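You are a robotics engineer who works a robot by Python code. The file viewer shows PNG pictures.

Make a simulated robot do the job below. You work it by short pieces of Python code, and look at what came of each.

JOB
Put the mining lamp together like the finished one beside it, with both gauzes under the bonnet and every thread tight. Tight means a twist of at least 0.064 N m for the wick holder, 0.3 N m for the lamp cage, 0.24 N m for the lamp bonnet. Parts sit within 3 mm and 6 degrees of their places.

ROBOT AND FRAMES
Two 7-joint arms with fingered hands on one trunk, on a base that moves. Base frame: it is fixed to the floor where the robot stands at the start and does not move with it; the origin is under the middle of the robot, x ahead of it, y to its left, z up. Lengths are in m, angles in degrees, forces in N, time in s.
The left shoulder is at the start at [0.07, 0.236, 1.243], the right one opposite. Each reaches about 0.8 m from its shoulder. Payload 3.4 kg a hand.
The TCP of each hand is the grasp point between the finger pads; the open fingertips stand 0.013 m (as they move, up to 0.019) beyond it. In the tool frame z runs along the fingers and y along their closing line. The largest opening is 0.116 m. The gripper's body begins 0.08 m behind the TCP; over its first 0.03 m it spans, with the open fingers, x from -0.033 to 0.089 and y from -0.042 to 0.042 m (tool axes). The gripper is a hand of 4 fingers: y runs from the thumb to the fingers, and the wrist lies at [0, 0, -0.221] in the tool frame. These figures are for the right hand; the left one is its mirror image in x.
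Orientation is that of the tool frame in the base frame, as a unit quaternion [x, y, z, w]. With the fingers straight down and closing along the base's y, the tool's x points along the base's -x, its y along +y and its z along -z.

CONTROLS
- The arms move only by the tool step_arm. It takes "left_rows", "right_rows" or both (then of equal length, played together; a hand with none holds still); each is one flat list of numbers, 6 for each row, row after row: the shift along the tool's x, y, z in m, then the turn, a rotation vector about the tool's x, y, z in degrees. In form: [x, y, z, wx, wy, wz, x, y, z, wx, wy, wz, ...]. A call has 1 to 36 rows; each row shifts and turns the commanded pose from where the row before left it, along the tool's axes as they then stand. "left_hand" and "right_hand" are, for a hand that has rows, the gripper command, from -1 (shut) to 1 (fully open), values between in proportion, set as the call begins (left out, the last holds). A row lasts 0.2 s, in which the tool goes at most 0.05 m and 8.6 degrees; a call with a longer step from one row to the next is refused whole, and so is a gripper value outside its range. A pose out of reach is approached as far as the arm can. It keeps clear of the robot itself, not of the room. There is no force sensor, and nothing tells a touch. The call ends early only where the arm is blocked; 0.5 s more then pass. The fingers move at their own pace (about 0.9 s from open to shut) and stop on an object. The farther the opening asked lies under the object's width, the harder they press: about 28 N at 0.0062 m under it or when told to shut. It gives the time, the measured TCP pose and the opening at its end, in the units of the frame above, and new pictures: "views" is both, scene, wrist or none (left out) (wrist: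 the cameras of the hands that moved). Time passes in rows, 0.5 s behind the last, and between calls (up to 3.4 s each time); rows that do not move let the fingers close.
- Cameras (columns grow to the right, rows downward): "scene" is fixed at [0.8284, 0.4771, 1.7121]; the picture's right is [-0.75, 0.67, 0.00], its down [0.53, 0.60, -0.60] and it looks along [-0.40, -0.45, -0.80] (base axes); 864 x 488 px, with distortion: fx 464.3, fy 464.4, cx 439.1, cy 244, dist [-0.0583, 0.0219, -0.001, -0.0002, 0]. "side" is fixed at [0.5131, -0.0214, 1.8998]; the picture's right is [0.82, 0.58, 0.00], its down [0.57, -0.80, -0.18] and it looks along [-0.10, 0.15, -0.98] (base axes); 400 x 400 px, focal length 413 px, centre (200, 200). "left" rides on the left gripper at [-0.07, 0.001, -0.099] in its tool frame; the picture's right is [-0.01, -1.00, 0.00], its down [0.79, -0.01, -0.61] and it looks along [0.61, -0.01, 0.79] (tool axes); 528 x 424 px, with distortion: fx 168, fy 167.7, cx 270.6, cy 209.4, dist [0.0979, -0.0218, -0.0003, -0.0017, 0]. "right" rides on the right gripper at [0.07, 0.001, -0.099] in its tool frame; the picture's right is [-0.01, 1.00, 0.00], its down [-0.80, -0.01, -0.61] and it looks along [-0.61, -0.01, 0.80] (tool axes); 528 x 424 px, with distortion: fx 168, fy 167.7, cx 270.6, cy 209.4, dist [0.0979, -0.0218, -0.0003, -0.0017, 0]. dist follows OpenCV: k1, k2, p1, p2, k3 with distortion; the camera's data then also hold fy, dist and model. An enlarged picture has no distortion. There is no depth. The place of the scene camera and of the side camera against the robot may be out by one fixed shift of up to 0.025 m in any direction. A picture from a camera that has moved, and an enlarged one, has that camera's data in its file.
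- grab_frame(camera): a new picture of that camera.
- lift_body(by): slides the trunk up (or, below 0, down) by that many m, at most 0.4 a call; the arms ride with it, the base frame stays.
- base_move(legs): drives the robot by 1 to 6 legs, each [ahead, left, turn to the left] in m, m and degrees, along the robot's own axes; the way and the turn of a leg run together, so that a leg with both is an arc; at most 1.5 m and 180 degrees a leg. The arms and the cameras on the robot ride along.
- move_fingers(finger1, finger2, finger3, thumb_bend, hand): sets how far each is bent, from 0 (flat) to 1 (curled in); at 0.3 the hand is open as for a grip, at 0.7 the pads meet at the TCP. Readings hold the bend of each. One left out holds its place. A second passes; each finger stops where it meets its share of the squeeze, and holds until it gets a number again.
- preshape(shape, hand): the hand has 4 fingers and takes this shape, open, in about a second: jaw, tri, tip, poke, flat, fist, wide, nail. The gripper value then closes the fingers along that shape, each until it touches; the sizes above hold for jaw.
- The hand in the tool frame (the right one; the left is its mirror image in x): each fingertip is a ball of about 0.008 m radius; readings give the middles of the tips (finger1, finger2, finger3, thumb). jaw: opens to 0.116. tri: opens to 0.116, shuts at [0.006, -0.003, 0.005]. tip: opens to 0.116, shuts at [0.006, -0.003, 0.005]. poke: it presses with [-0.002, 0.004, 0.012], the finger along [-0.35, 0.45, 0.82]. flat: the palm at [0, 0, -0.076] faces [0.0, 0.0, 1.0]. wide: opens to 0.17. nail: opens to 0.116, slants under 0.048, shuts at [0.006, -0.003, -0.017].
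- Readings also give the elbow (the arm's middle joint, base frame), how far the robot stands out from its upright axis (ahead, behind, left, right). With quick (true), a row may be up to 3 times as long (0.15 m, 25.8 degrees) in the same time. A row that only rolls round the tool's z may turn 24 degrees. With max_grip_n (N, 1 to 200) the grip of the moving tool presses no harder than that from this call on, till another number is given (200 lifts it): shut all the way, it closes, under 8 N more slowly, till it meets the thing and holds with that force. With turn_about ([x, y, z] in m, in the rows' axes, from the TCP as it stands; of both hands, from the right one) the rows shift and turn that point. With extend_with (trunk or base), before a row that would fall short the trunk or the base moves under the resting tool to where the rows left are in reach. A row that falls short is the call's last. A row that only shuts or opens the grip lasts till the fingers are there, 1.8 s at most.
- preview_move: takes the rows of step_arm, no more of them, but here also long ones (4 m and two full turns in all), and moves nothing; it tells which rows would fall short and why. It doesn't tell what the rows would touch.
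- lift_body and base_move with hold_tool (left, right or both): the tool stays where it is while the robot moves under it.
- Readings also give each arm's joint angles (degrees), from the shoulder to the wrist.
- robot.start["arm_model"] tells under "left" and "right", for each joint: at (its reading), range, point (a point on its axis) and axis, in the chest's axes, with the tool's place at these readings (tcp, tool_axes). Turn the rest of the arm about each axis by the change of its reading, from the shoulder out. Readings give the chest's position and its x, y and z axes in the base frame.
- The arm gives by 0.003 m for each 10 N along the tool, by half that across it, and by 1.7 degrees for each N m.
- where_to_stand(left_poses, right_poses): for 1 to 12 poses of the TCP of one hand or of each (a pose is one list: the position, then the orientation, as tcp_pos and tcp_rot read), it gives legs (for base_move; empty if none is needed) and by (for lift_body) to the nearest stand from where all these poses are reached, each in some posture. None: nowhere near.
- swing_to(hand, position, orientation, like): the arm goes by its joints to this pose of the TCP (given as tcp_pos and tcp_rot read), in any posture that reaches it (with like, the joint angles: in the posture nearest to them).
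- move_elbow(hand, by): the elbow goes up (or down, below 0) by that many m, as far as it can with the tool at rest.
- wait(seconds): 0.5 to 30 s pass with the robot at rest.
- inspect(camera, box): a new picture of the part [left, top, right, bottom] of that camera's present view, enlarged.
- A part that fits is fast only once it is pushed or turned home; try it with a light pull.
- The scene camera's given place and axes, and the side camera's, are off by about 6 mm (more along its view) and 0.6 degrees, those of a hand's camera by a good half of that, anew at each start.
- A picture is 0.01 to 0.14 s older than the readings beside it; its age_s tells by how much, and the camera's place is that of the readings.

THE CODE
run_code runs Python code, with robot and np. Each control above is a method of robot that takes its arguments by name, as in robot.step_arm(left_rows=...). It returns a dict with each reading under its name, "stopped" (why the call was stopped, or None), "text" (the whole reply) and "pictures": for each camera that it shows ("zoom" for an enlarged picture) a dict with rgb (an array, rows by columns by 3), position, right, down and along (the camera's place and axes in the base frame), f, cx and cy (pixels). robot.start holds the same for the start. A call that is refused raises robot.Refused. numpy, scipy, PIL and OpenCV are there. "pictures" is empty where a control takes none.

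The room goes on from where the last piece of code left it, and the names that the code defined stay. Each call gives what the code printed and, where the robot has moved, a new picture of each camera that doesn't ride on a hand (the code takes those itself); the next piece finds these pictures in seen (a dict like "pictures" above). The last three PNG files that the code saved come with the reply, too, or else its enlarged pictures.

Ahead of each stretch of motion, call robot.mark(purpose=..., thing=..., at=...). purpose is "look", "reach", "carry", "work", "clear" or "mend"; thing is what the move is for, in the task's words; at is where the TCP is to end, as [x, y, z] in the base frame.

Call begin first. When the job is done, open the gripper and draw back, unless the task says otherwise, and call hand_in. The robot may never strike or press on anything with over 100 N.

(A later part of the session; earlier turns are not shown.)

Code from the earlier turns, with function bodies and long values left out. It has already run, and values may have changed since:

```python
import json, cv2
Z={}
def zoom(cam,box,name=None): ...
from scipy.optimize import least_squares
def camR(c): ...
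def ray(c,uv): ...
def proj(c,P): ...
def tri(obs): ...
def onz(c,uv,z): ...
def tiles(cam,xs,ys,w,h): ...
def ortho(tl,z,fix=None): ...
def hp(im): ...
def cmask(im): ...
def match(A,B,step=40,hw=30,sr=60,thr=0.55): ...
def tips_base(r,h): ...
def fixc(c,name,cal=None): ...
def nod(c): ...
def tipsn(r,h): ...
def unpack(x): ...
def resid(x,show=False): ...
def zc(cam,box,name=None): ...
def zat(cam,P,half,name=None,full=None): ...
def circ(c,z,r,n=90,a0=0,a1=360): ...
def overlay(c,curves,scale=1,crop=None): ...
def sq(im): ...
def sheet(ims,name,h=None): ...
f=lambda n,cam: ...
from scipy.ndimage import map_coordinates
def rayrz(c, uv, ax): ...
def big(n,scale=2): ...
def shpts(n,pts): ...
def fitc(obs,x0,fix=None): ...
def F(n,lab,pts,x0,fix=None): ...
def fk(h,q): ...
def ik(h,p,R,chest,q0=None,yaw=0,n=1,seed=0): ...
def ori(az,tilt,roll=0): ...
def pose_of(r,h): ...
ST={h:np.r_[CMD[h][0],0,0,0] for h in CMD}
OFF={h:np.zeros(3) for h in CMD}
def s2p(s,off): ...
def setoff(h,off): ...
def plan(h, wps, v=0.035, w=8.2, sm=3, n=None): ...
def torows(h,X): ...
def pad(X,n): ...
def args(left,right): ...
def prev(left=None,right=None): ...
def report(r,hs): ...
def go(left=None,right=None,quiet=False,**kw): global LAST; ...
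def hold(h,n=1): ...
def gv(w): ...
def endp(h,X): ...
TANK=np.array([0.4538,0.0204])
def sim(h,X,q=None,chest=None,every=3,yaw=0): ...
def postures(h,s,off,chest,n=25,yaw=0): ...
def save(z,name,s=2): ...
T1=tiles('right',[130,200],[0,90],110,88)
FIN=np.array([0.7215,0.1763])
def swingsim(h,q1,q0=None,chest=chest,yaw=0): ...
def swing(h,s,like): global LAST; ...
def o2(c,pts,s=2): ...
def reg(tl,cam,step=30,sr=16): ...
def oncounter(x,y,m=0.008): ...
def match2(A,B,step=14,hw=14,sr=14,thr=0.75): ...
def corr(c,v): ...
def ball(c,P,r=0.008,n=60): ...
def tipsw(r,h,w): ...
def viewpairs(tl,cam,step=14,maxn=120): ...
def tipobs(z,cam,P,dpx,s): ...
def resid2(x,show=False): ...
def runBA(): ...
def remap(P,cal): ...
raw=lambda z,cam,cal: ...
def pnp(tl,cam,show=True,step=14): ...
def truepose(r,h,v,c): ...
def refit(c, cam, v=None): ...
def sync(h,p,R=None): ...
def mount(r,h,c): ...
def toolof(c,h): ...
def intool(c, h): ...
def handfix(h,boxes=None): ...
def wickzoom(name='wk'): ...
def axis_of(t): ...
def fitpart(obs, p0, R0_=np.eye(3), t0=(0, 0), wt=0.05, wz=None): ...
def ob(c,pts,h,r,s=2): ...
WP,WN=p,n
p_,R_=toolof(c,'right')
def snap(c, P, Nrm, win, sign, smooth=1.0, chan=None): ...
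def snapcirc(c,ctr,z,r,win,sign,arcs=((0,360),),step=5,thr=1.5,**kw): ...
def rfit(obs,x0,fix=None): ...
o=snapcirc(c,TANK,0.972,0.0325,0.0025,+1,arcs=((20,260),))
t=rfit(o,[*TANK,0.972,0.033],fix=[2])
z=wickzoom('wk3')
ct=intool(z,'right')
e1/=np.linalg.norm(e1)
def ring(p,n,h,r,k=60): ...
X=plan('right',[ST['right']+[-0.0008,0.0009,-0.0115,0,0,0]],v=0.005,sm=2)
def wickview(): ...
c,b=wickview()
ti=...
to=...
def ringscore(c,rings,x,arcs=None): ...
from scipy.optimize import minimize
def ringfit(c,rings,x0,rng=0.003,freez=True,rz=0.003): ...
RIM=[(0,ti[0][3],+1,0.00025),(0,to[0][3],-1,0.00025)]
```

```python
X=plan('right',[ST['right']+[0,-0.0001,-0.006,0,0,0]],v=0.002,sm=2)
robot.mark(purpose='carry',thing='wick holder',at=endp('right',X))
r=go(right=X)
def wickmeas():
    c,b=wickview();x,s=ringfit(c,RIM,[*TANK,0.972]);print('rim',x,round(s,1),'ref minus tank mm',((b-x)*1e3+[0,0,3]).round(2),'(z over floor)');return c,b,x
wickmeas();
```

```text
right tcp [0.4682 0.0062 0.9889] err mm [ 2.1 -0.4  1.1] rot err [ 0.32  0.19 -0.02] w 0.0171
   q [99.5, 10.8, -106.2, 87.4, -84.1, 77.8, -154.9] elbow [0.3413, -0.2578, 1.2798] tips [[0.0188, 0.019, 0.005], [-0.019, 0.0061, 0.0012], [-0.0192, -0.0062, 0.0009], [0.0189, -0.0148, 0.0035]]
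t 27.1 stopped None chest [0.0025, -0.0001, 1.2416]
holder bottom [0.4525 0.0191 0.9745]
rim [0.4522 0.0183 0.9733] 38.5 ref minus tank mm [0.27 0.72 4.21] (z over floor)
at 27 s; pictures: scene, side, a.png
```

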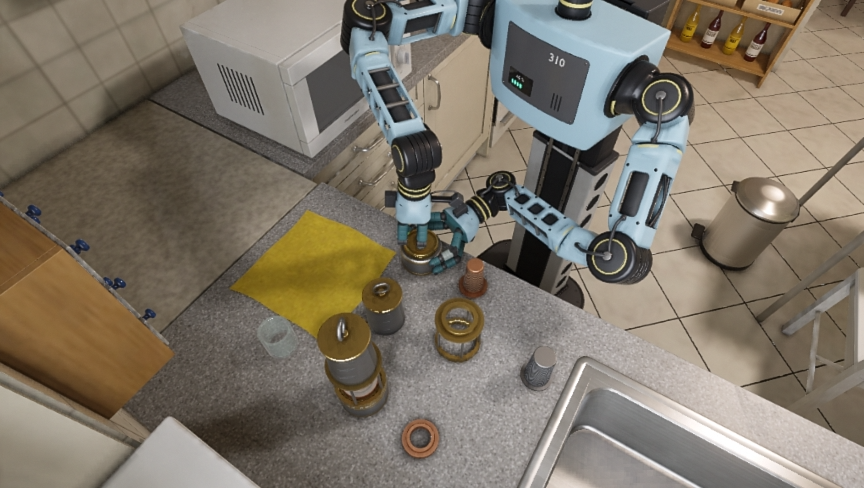

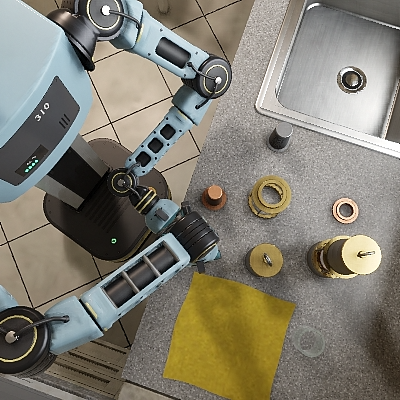

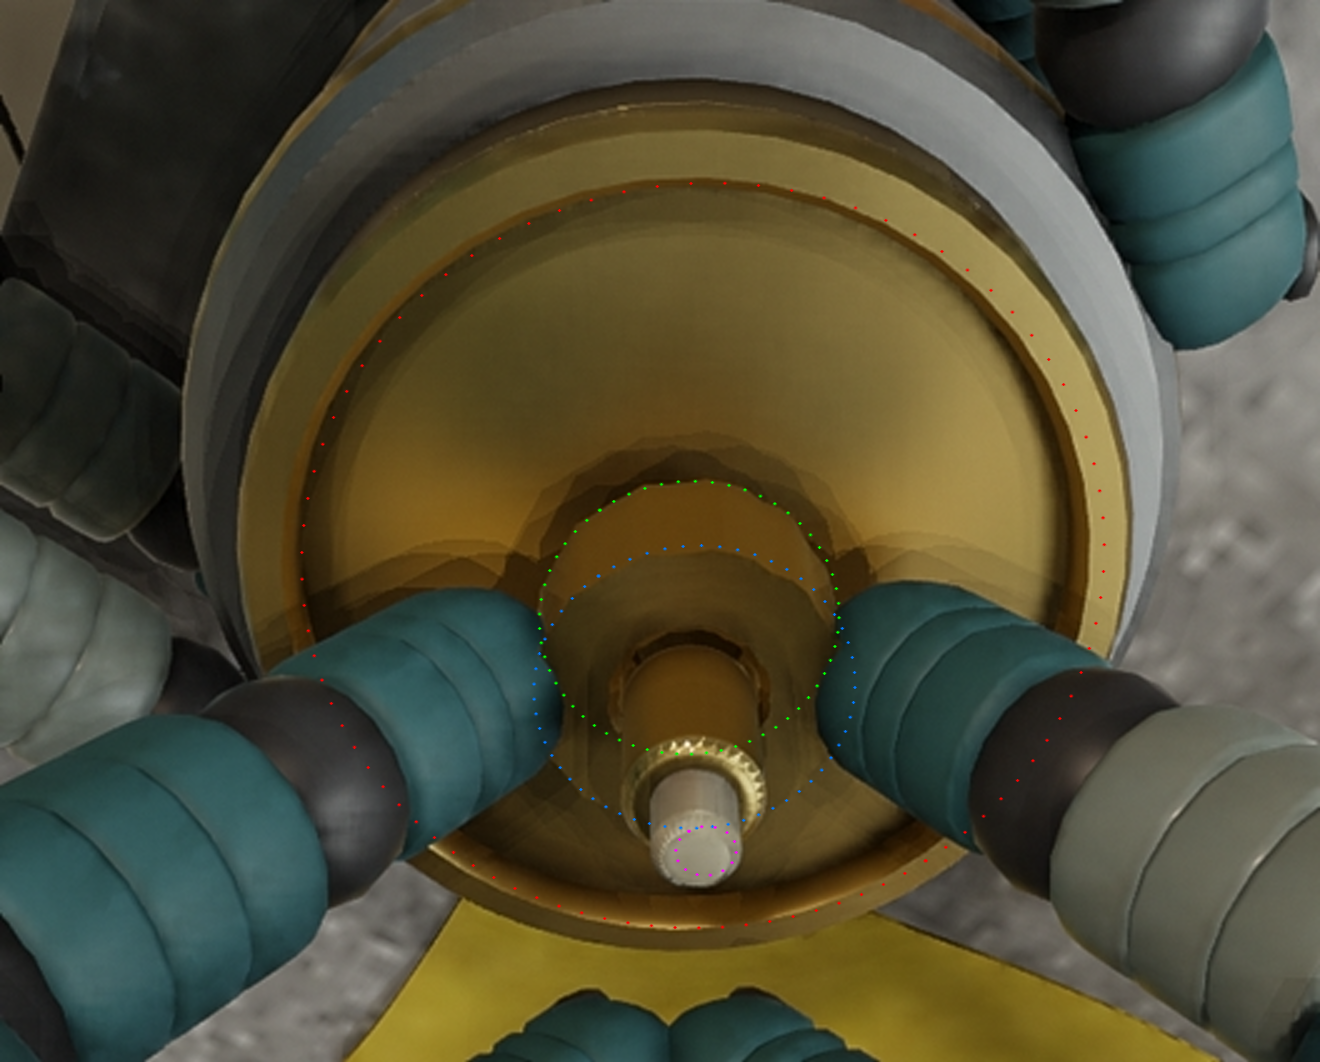

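```python
X=plan('right',[ST['right']+[-0.0002,-0.0004,-0.001,-15,0,0],ST['right']+[-0.0002,-0.0004,-0.0022,-150,0,0]],v=0.002,sm=2)
prev(None,X)
robot.mark(purpose='work',thing='wick holder',at=endp('right',X))
r=go(right=X);wickmeas();
z=zat('scene',(*TANK,0.975),0.04,'wk_s');save(z,'b')
```

```text
26 rows: every row is in reach
right fingertips at the last pose, as now bent (base frame): [[0.45, 0.003, 0.982], [0.415, 0.022, 0.988], [0.417, 0.034, 0.988], [0.456, 0.036, 0.982]]
right tcp [0.4355 0.0248 0.9882] err mm [ 0.7 -0.3  2.6] rot err [0.18 0.23 0.  ] w 0.017
   q [103.8, 8.3, -112.0, 86.6, -69.4, 71.9, -8.5] elbow [0.3401, -0.2525, 1.2977] tips [[0.0188, 0.019, 0.005], [-0.019, 0.0061, 0.0012], [-0.0192, -0.0062, 0.0009], [0.0189, -0.0148, 0.0035]]
t 32.9 stopped None chest [0.0035, 0.0007, 1.2438]
holder bottom [0.4524 0.0202 0.9725]
rim [0.4531 0.0202 0.9723] 42.9 ref minus tank mm [-0.67 -0.01  3.17] (z over floor)
at 33 s; pictures: scene, side, a.png, b.png
```

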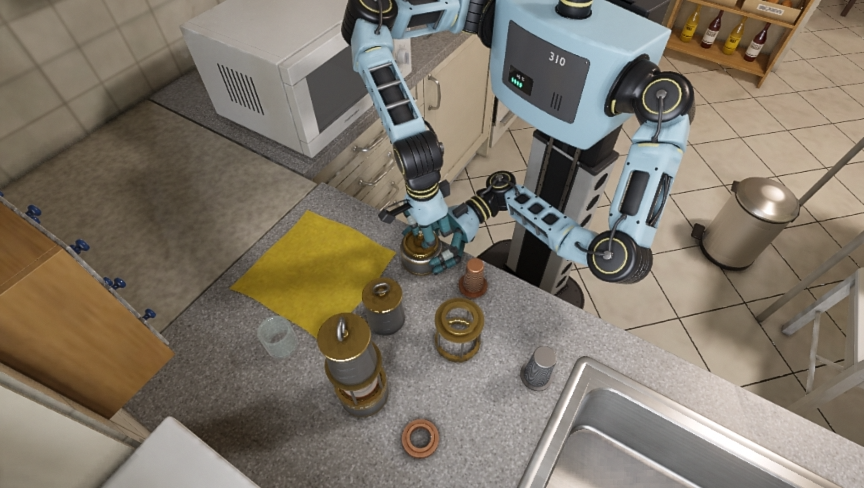

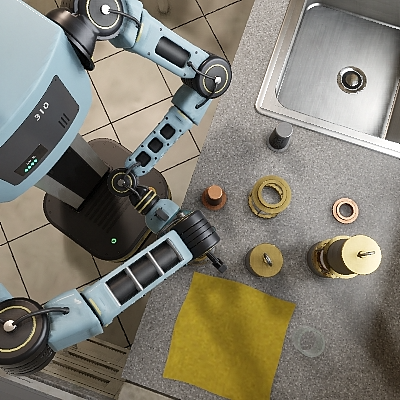

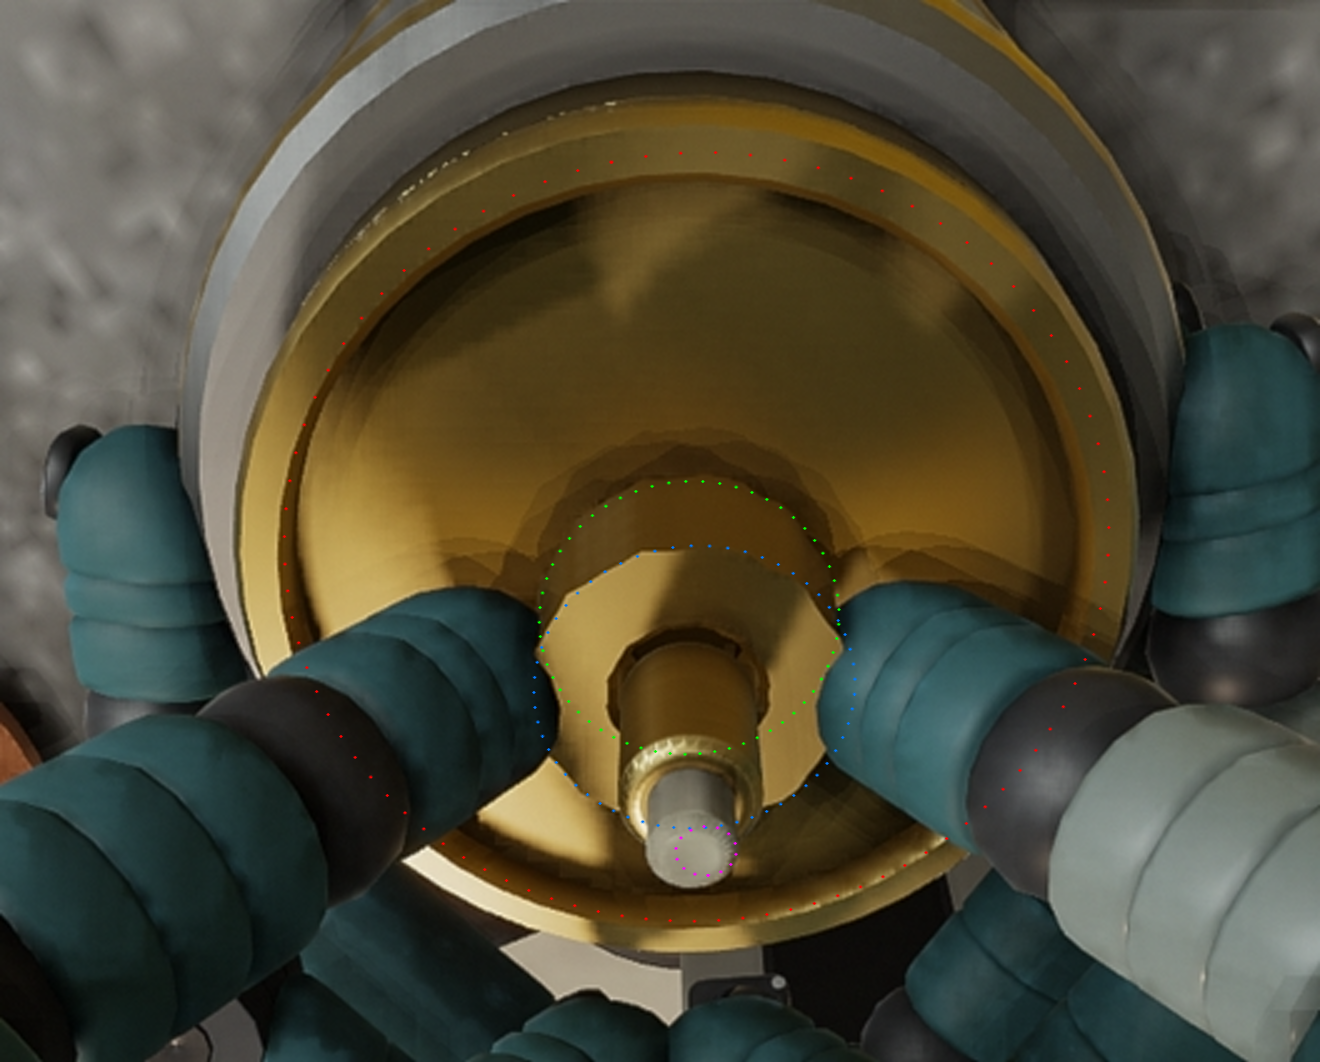

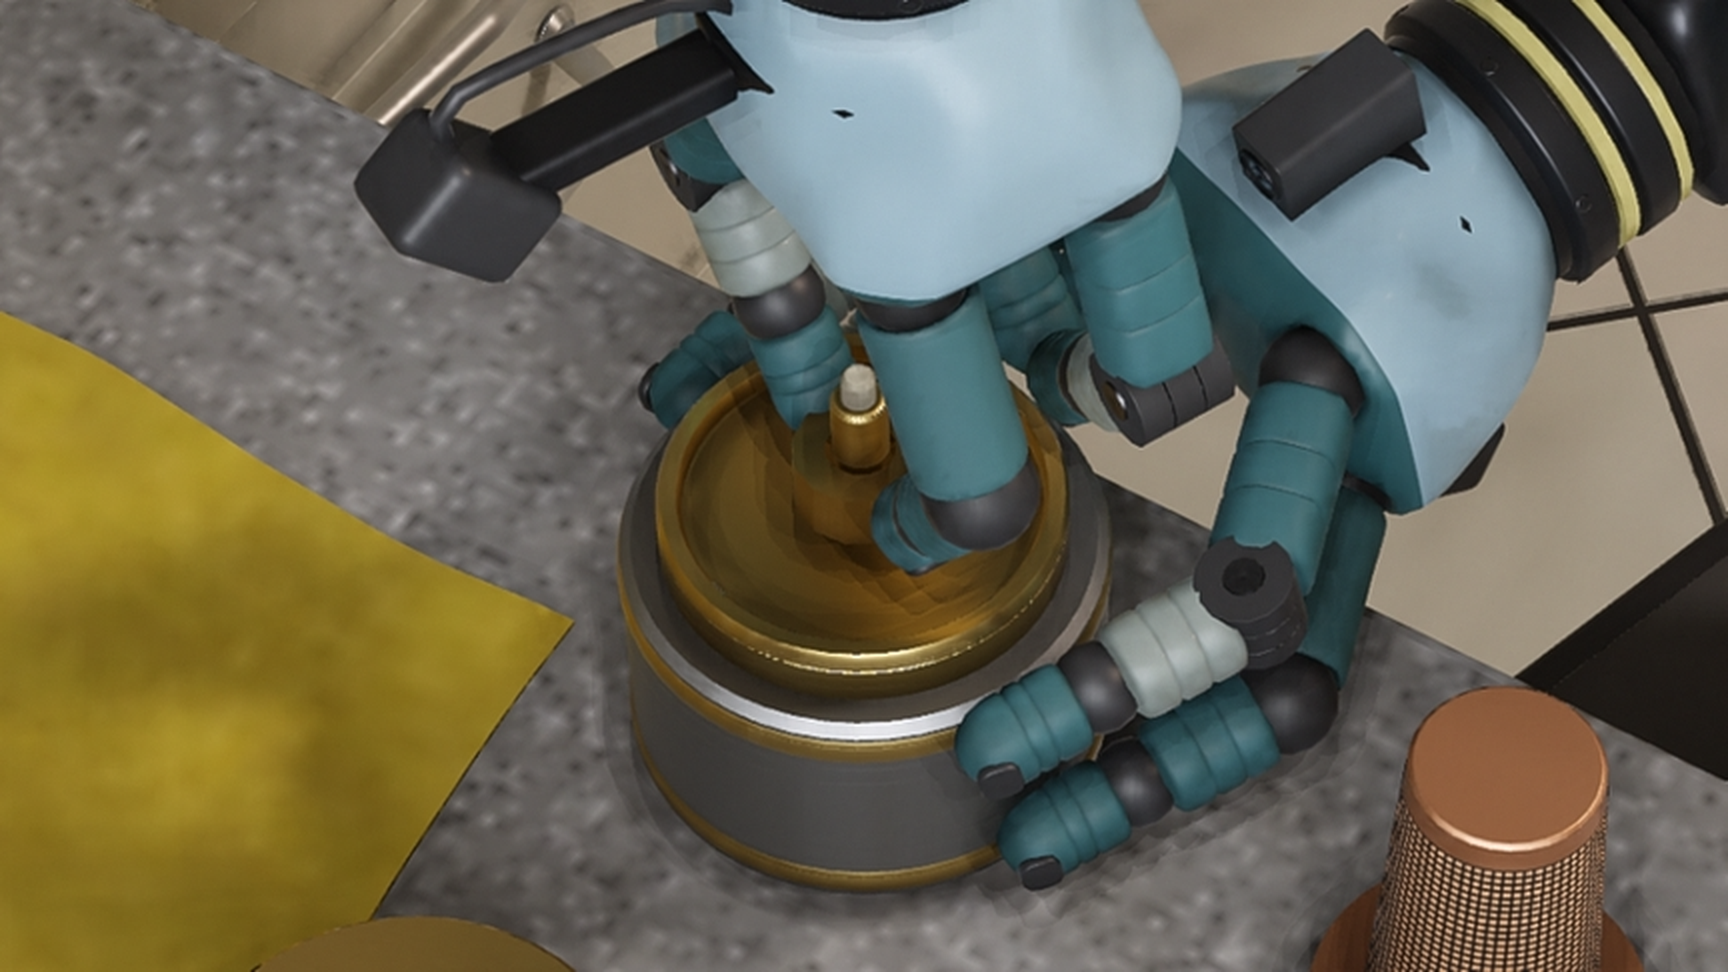

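```python
X=plan('right',[ST['right']+[0.0003,0,-0.001,-158,0,0]],v=0.002,w=8.4,sm=2)
prev(None,X)
robot.mark(purpose='work',thing='wick holder',at=endp('right',X))
r=go(right=X);wickmeas();
z=wickzoom('wk4');save(z,'b')
```

```text
28 rows: every row is in reach
right fingertips at the last pose, as now bent (base frame): [[0.45, 0.036, 0.982], [0.489, 0.031, 0.988], [0.492, 0.019, 0.988], [0.457, 0.003, 0.981]]
right tcp [0.4712 0.0214 0.9878] err mm [-0.7 -0.3  3.2] rot err [ 0.42  0.14 -0.15] w 0.017
   q [118.9, 0.0, -130.3, 87.0, -56.8, 54.2, 145.4] elbow [0.3177, -0.2129, 1.3584] tips [[0.0188, 0.0182, 0.0039], [-0.019, 0.0061, 0.0012], [-0.0192, -0.0062, 0.0009], [0.0184, -0.0151, 0.004]]
t 39.0 stopped None chest [0.0039, 0.0011, 1.2425]
holder bottom [0.4518 0.0192 0.9715]
rim [0.4527 0.0184 0.9714] 52.8 ref minus tank mm [-0.89  0.8   3.1 ] (z over floor)
at 39 s; pictures: scene, side, a.png, b.png
```

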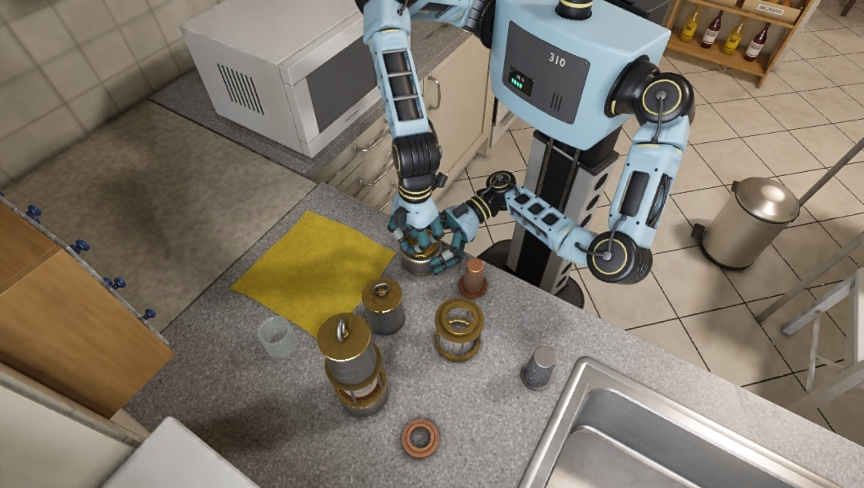

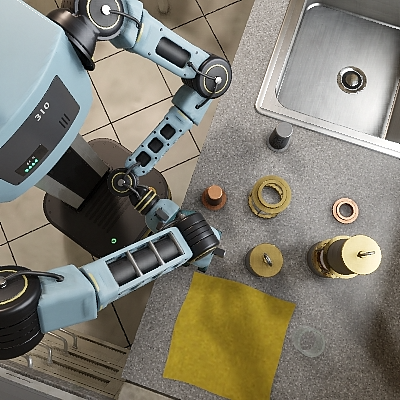

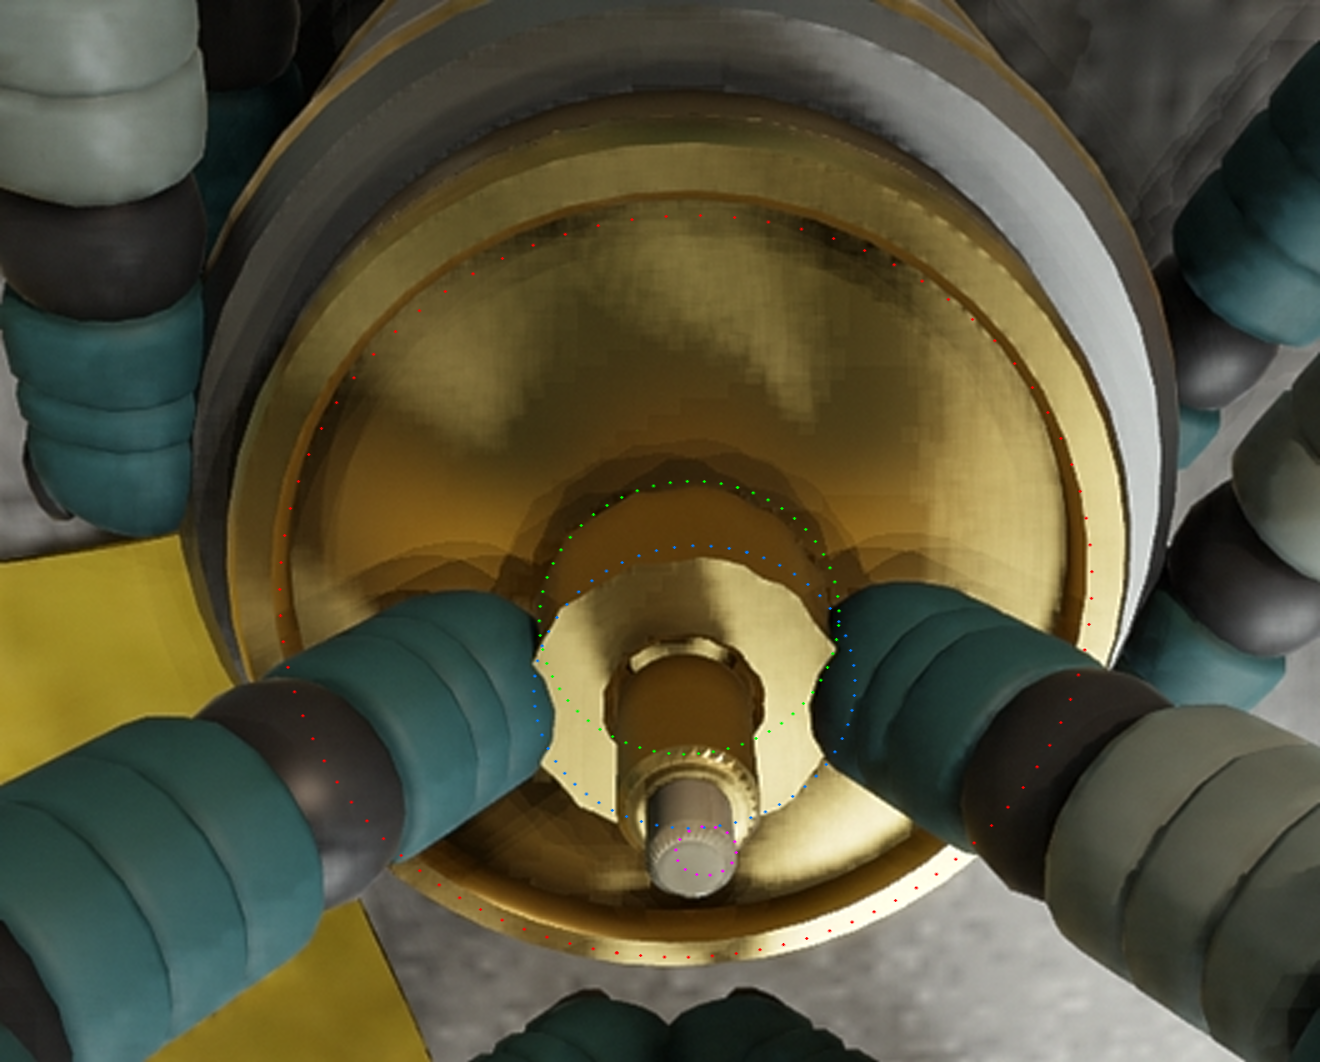

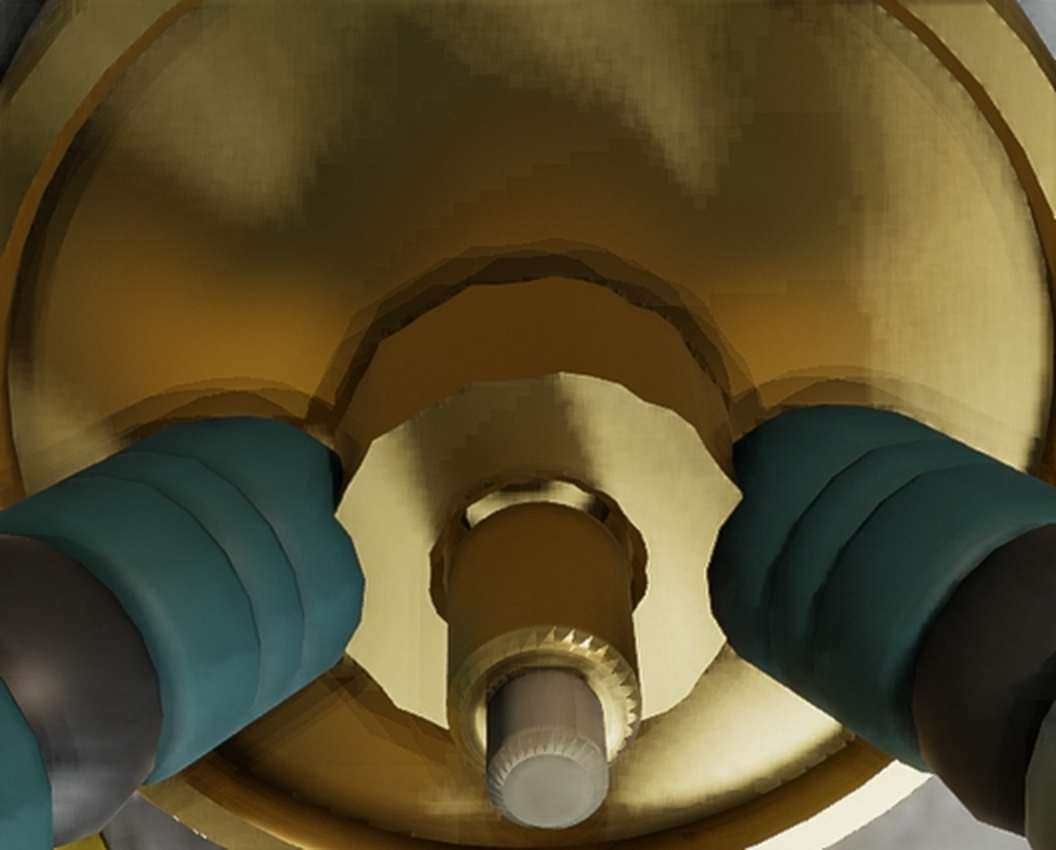

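```python
v1=pnp(T1,'right')
cf=refit(Z['fin_r1b'],'right',v1)
print('fin holder top',fitc(o2(cf,[(555,215),(590,197),(650,210),(710,255),(690,277),(590,255)]),[*FIN,0.98,0.012]))
print('fin holder top, axis fixed',rayrz(cf,[((632+.5)/2-.5,(237+.5)/2-.5),((556+.5)/2-.5,(329+.5)/2-.5)],FIN))
print('fin washer flange',fitc(o2(cf,[(432,165),(520,116),(700,160),(845,277),(770,328),(480,240)]),[*FIN,0.98,0.031],fix=[0,1]))
print('fin washer lip',fitc(o2(cf,[(467,205),(540,173),(700,218),(776,298),(720,330)]),[*FIN,0.98,0.023],fix=[0,1]))
print('fin tank rim',fitc(o2(cf,[(428,125),(500,82),(560,80)]),[*FIN,0.972,0.0356],fix=[0,1,3]))
c=Z['wk_s'];print('holder now(previous stop): wick top',rayrz(c,[((858+.5)/2-.5,(375+.5)/2-.5)],TANK))
z=zat('scene',(*TANK,0.975),0.04,'wk_s2');save(overlay(z,[circ(TANK,0.972,0.0356),circ(TANK,0.969,0.0317),circ(TANK,0.972,0.0121,30),circ(TANK,0.9829,0.0121,30)],2),'b',1)
cc=fixc(Z['wk4'],'right');x,_=ringfit(fixc(zoom('right',[195,95,345,215]),'right'),RIM,[*TANK,0.972])
obs=ob(cc,[(470,382),(562,373),(620,386),(676,411),(742,494),(335,515),(372,442),(388,702),(682,703)],0.0109,0.0121)+ob(cc,[(467,283),(560,277),(615,293),(672,326),(378,342)],0,0.0121)+ob(cc,[(548,787)],0.0304,0)
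p,n,e=fitpart(obs,np.r_[TANK,0.972],wt=0.02);print('holder rel rim',(p-x)*1e3,np.degrees(n[:2]),e)
```

```text
pnp 401 dp mm [ 0.05 -0.2  -0.29] dr deg [-0.03  0.13 -0.04] med res 0.03
fin holder top (array([ 0.474 , -0.2427,  1.2172,  0.    ]), 0.0)
fin holder top, axis fixed [[0.0005 0.9816]
 [0.0001 1.0007]]
fin washer flange (array([0.7213, 0.1749, 0.9798, 0.0308]), 0.84)
fin washer lip (array([0.7213, 0.1749, 0.9852, 0.023 ]), 0.74)
fin tank rim (array([0.7213, 0.1749, 0.9749, 0.0356]), 1.09)
holder now(previous stop): wick top [[0.0003 1.0056]]
holder rel rim [-0.8502  0.0919  1.4196] [1.1237 0.3855] 0.39017416659840265
at 39 s; pictures: b.png
```

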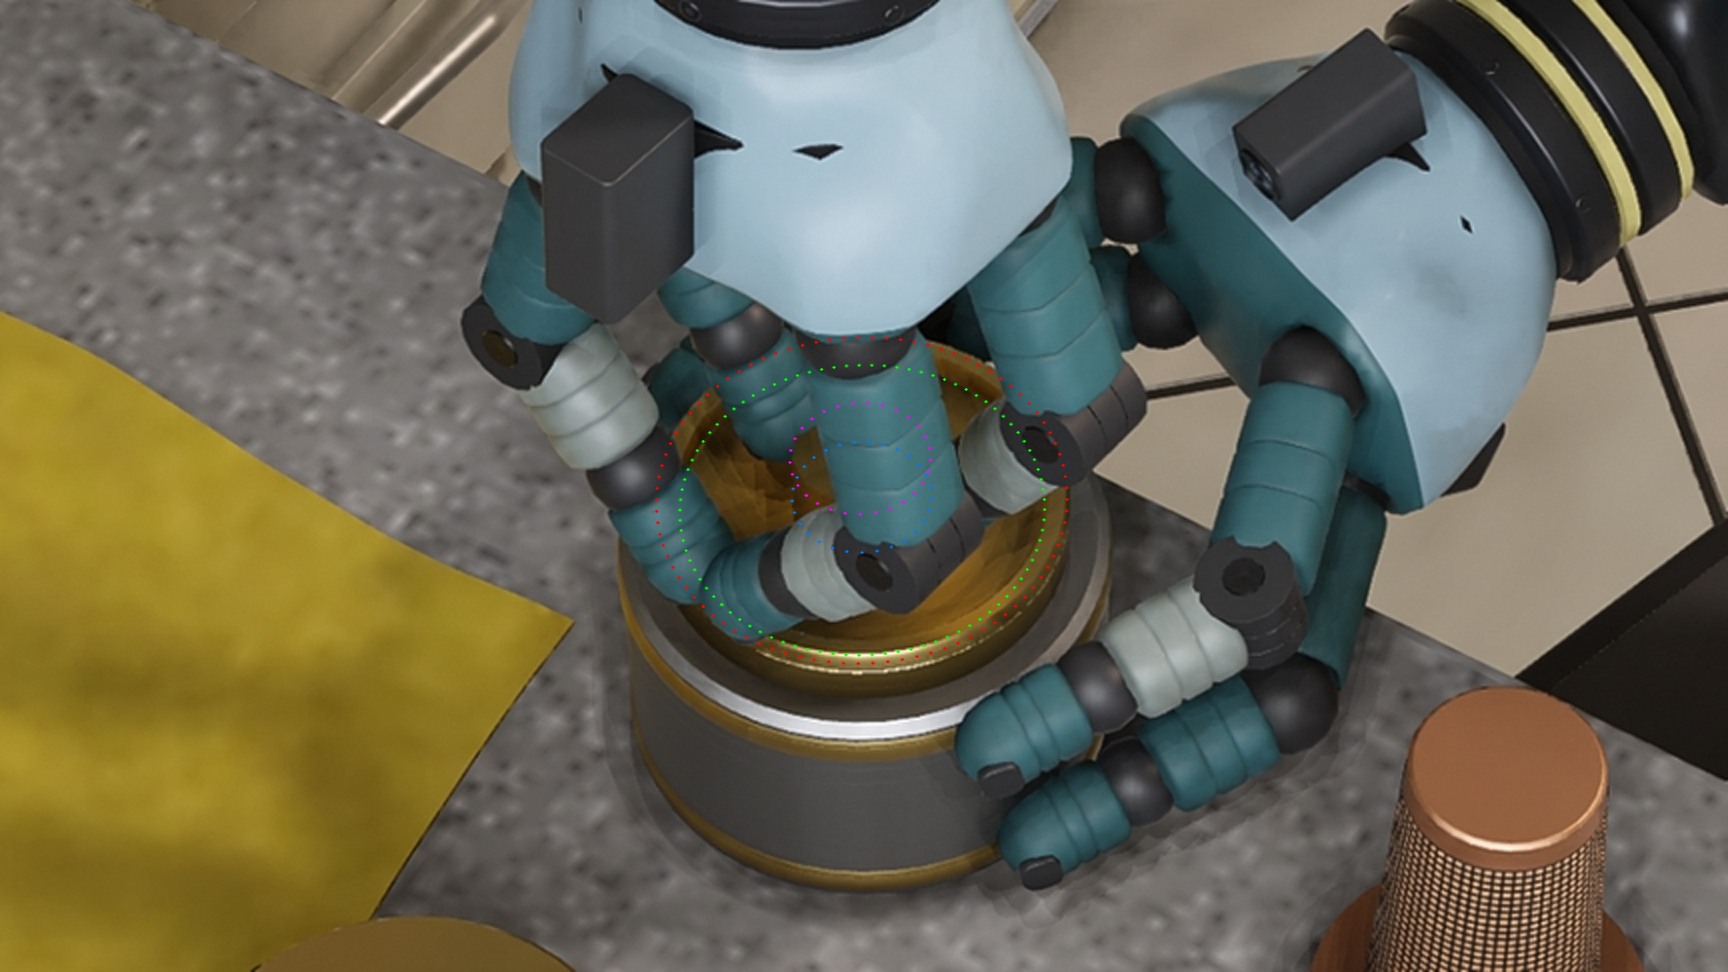

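```python
A0=fixc(zoom('right',[195,95,345,215]),'right')
X=plan('right',[ST['right']+[0,0,0.0055,0,0,0]],v=0.002,sm=2)
robot.mark(purpose='work',thing='wick holder',at=endp('right',X))
r=go(right=X);A1,b,x=wickmeas()
z=wickzoom('wk5');sheet([Z['wk4']['rgb'],z['rgb']],'b',h=700)
```

```text
right tcp [0.4715 0.0215 0.9885] err mm [-0.4 -0.2 -1.6] rot err [0.3  0.01 0.19] w 0.0171
   q [119.2, 0.1, -130.1, 87.1, -56.8, 54.4, 145.3] elbow [0.3175, -0.2156, 1.363] tips [[0.0194, 0.0191, 0.0044], [-0.019, 0.0061, 0.0012], [-0.0192, -0.0062, 0.0009], [0.0184, -0.0151, 0.004]]
t 40.3 stopped None chest [0.0042, 0.0009, 1.2424]
holder bottom [0.4539 0.0185 0.9747]
rim [0.4544 0.0182 0.9724] 55.3 ref minus tank mm [-0.49  0.31  5.24] (z over floor)
at 40 s; pictures: scene, side, a.png, b.png
```

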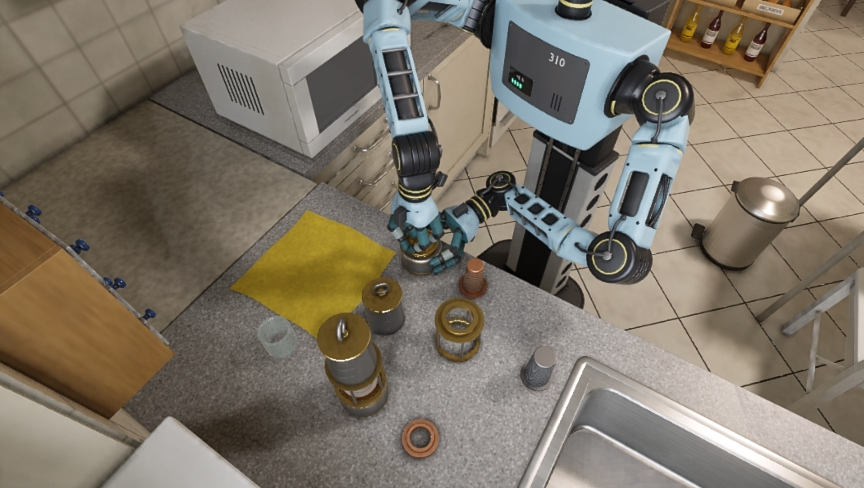

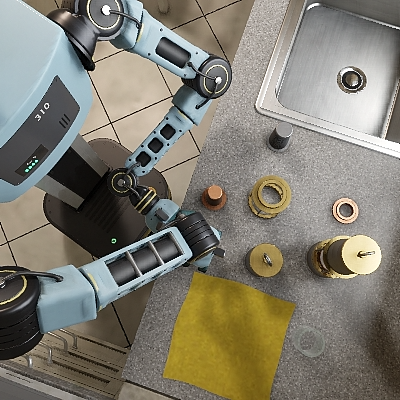

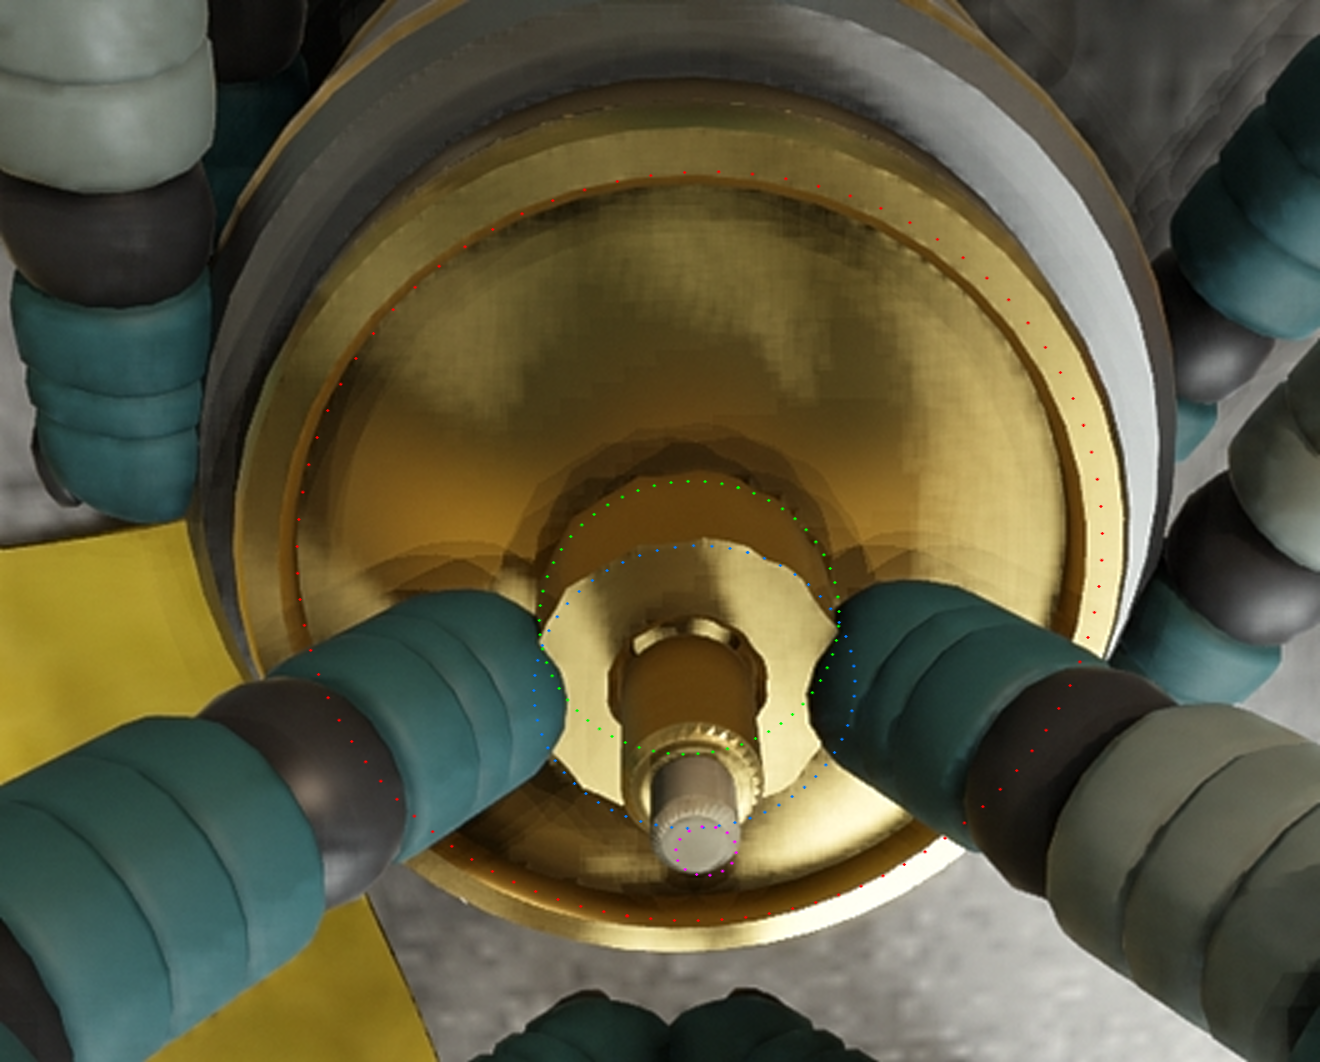

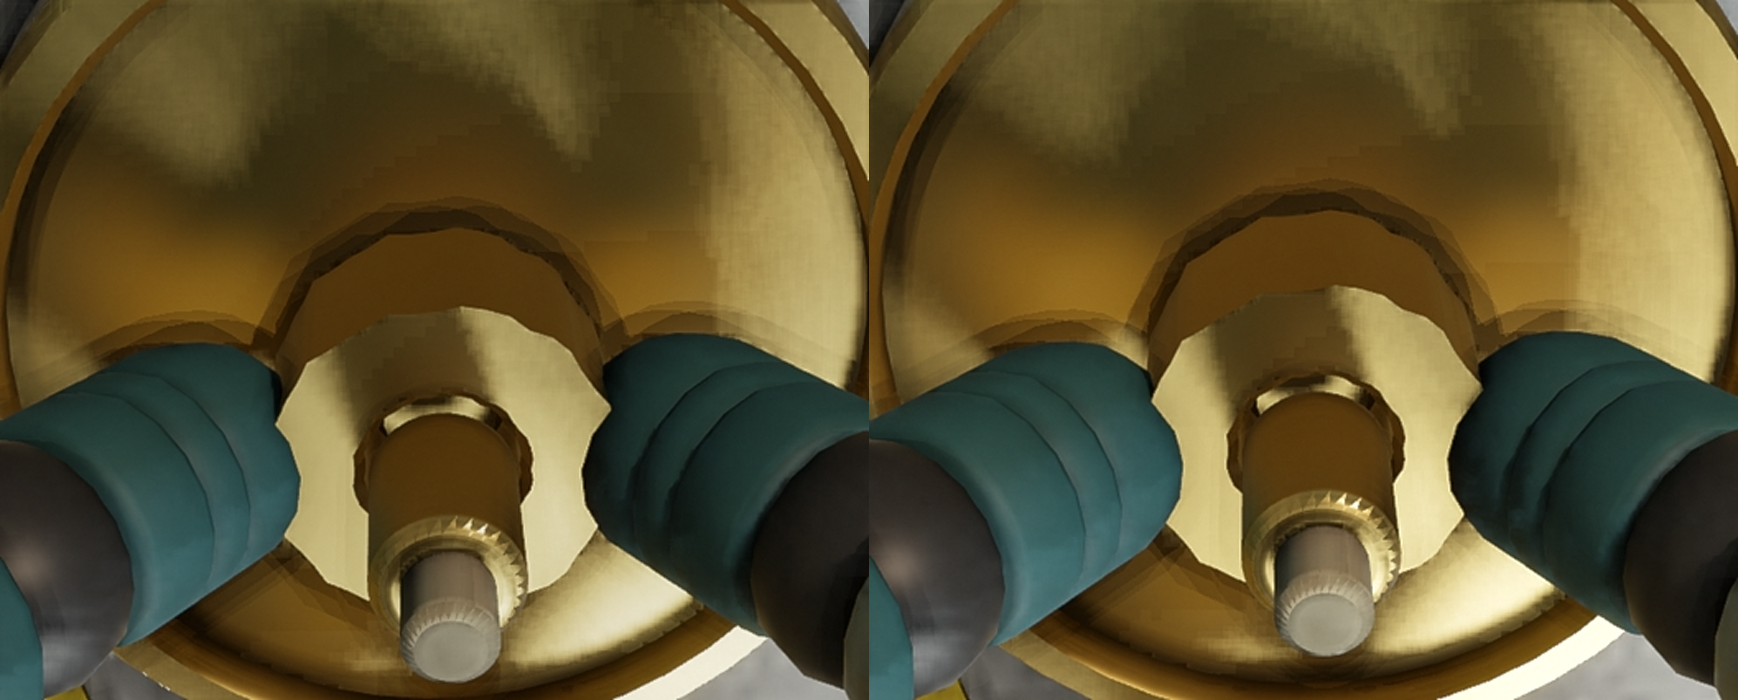

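```python
print(ST['right'])
s0=ST['right'].copy()
setoff('right',[0.0195,0.0,0.0137])
tgt=s0+[0.0003,-0.0002,-0.0005,300,0,0]
X=np.vstack([hold('right',1),plan('right',[tgt],v=0.02,w=15,sm=3)])
robot.mark(purpose='work',thing='wick holder',at=endp('right',X))
r=go(right=X,right_hand=gv(0.035),quick=True)
WP=OFF['right'].copy();WN=np.array([-0.082,0,-0.9966])
A2,b,x=wickmeas()
z=wickzoom('wk6');save(z,'b')
z=zat('scene',(*TANK,0.975),0.04,'wk_s3');save(z,'c')
```

```text
[ 0.4532  0.0198  0.9748 12.      4.7     0.    ]
right tcp [0.4654 0.0059 0.991 ] err mm [-0.3 -0.1  1.4] rot err [ 0.19  0.22 -0.21] w 0.037
   q [99.6, 10.4, -106.2, 86.9, -83.5, 78.6, -147.1] elbow [0.3399, -0.2591, 1.283] tips [[0.0185, 0.0256, 0.0042], [-0.019, 0.0245, 0.0044], [-0.019, -0.0254, 0.0043], [0.0178, -0.0258, 0.0031]]
t 46.2 stopped None chest [0.0039, 0.0006, 1.2429]
holder bottom [0.4509 0.0186 0.977 ]
rim [0.453  0.018  0.9709] 43.0 ref minus tank mm [-2.11  0.54  9.07] (z over floor)
at 46 s; pictures: scene, side, a.png, b.png, c.png
```

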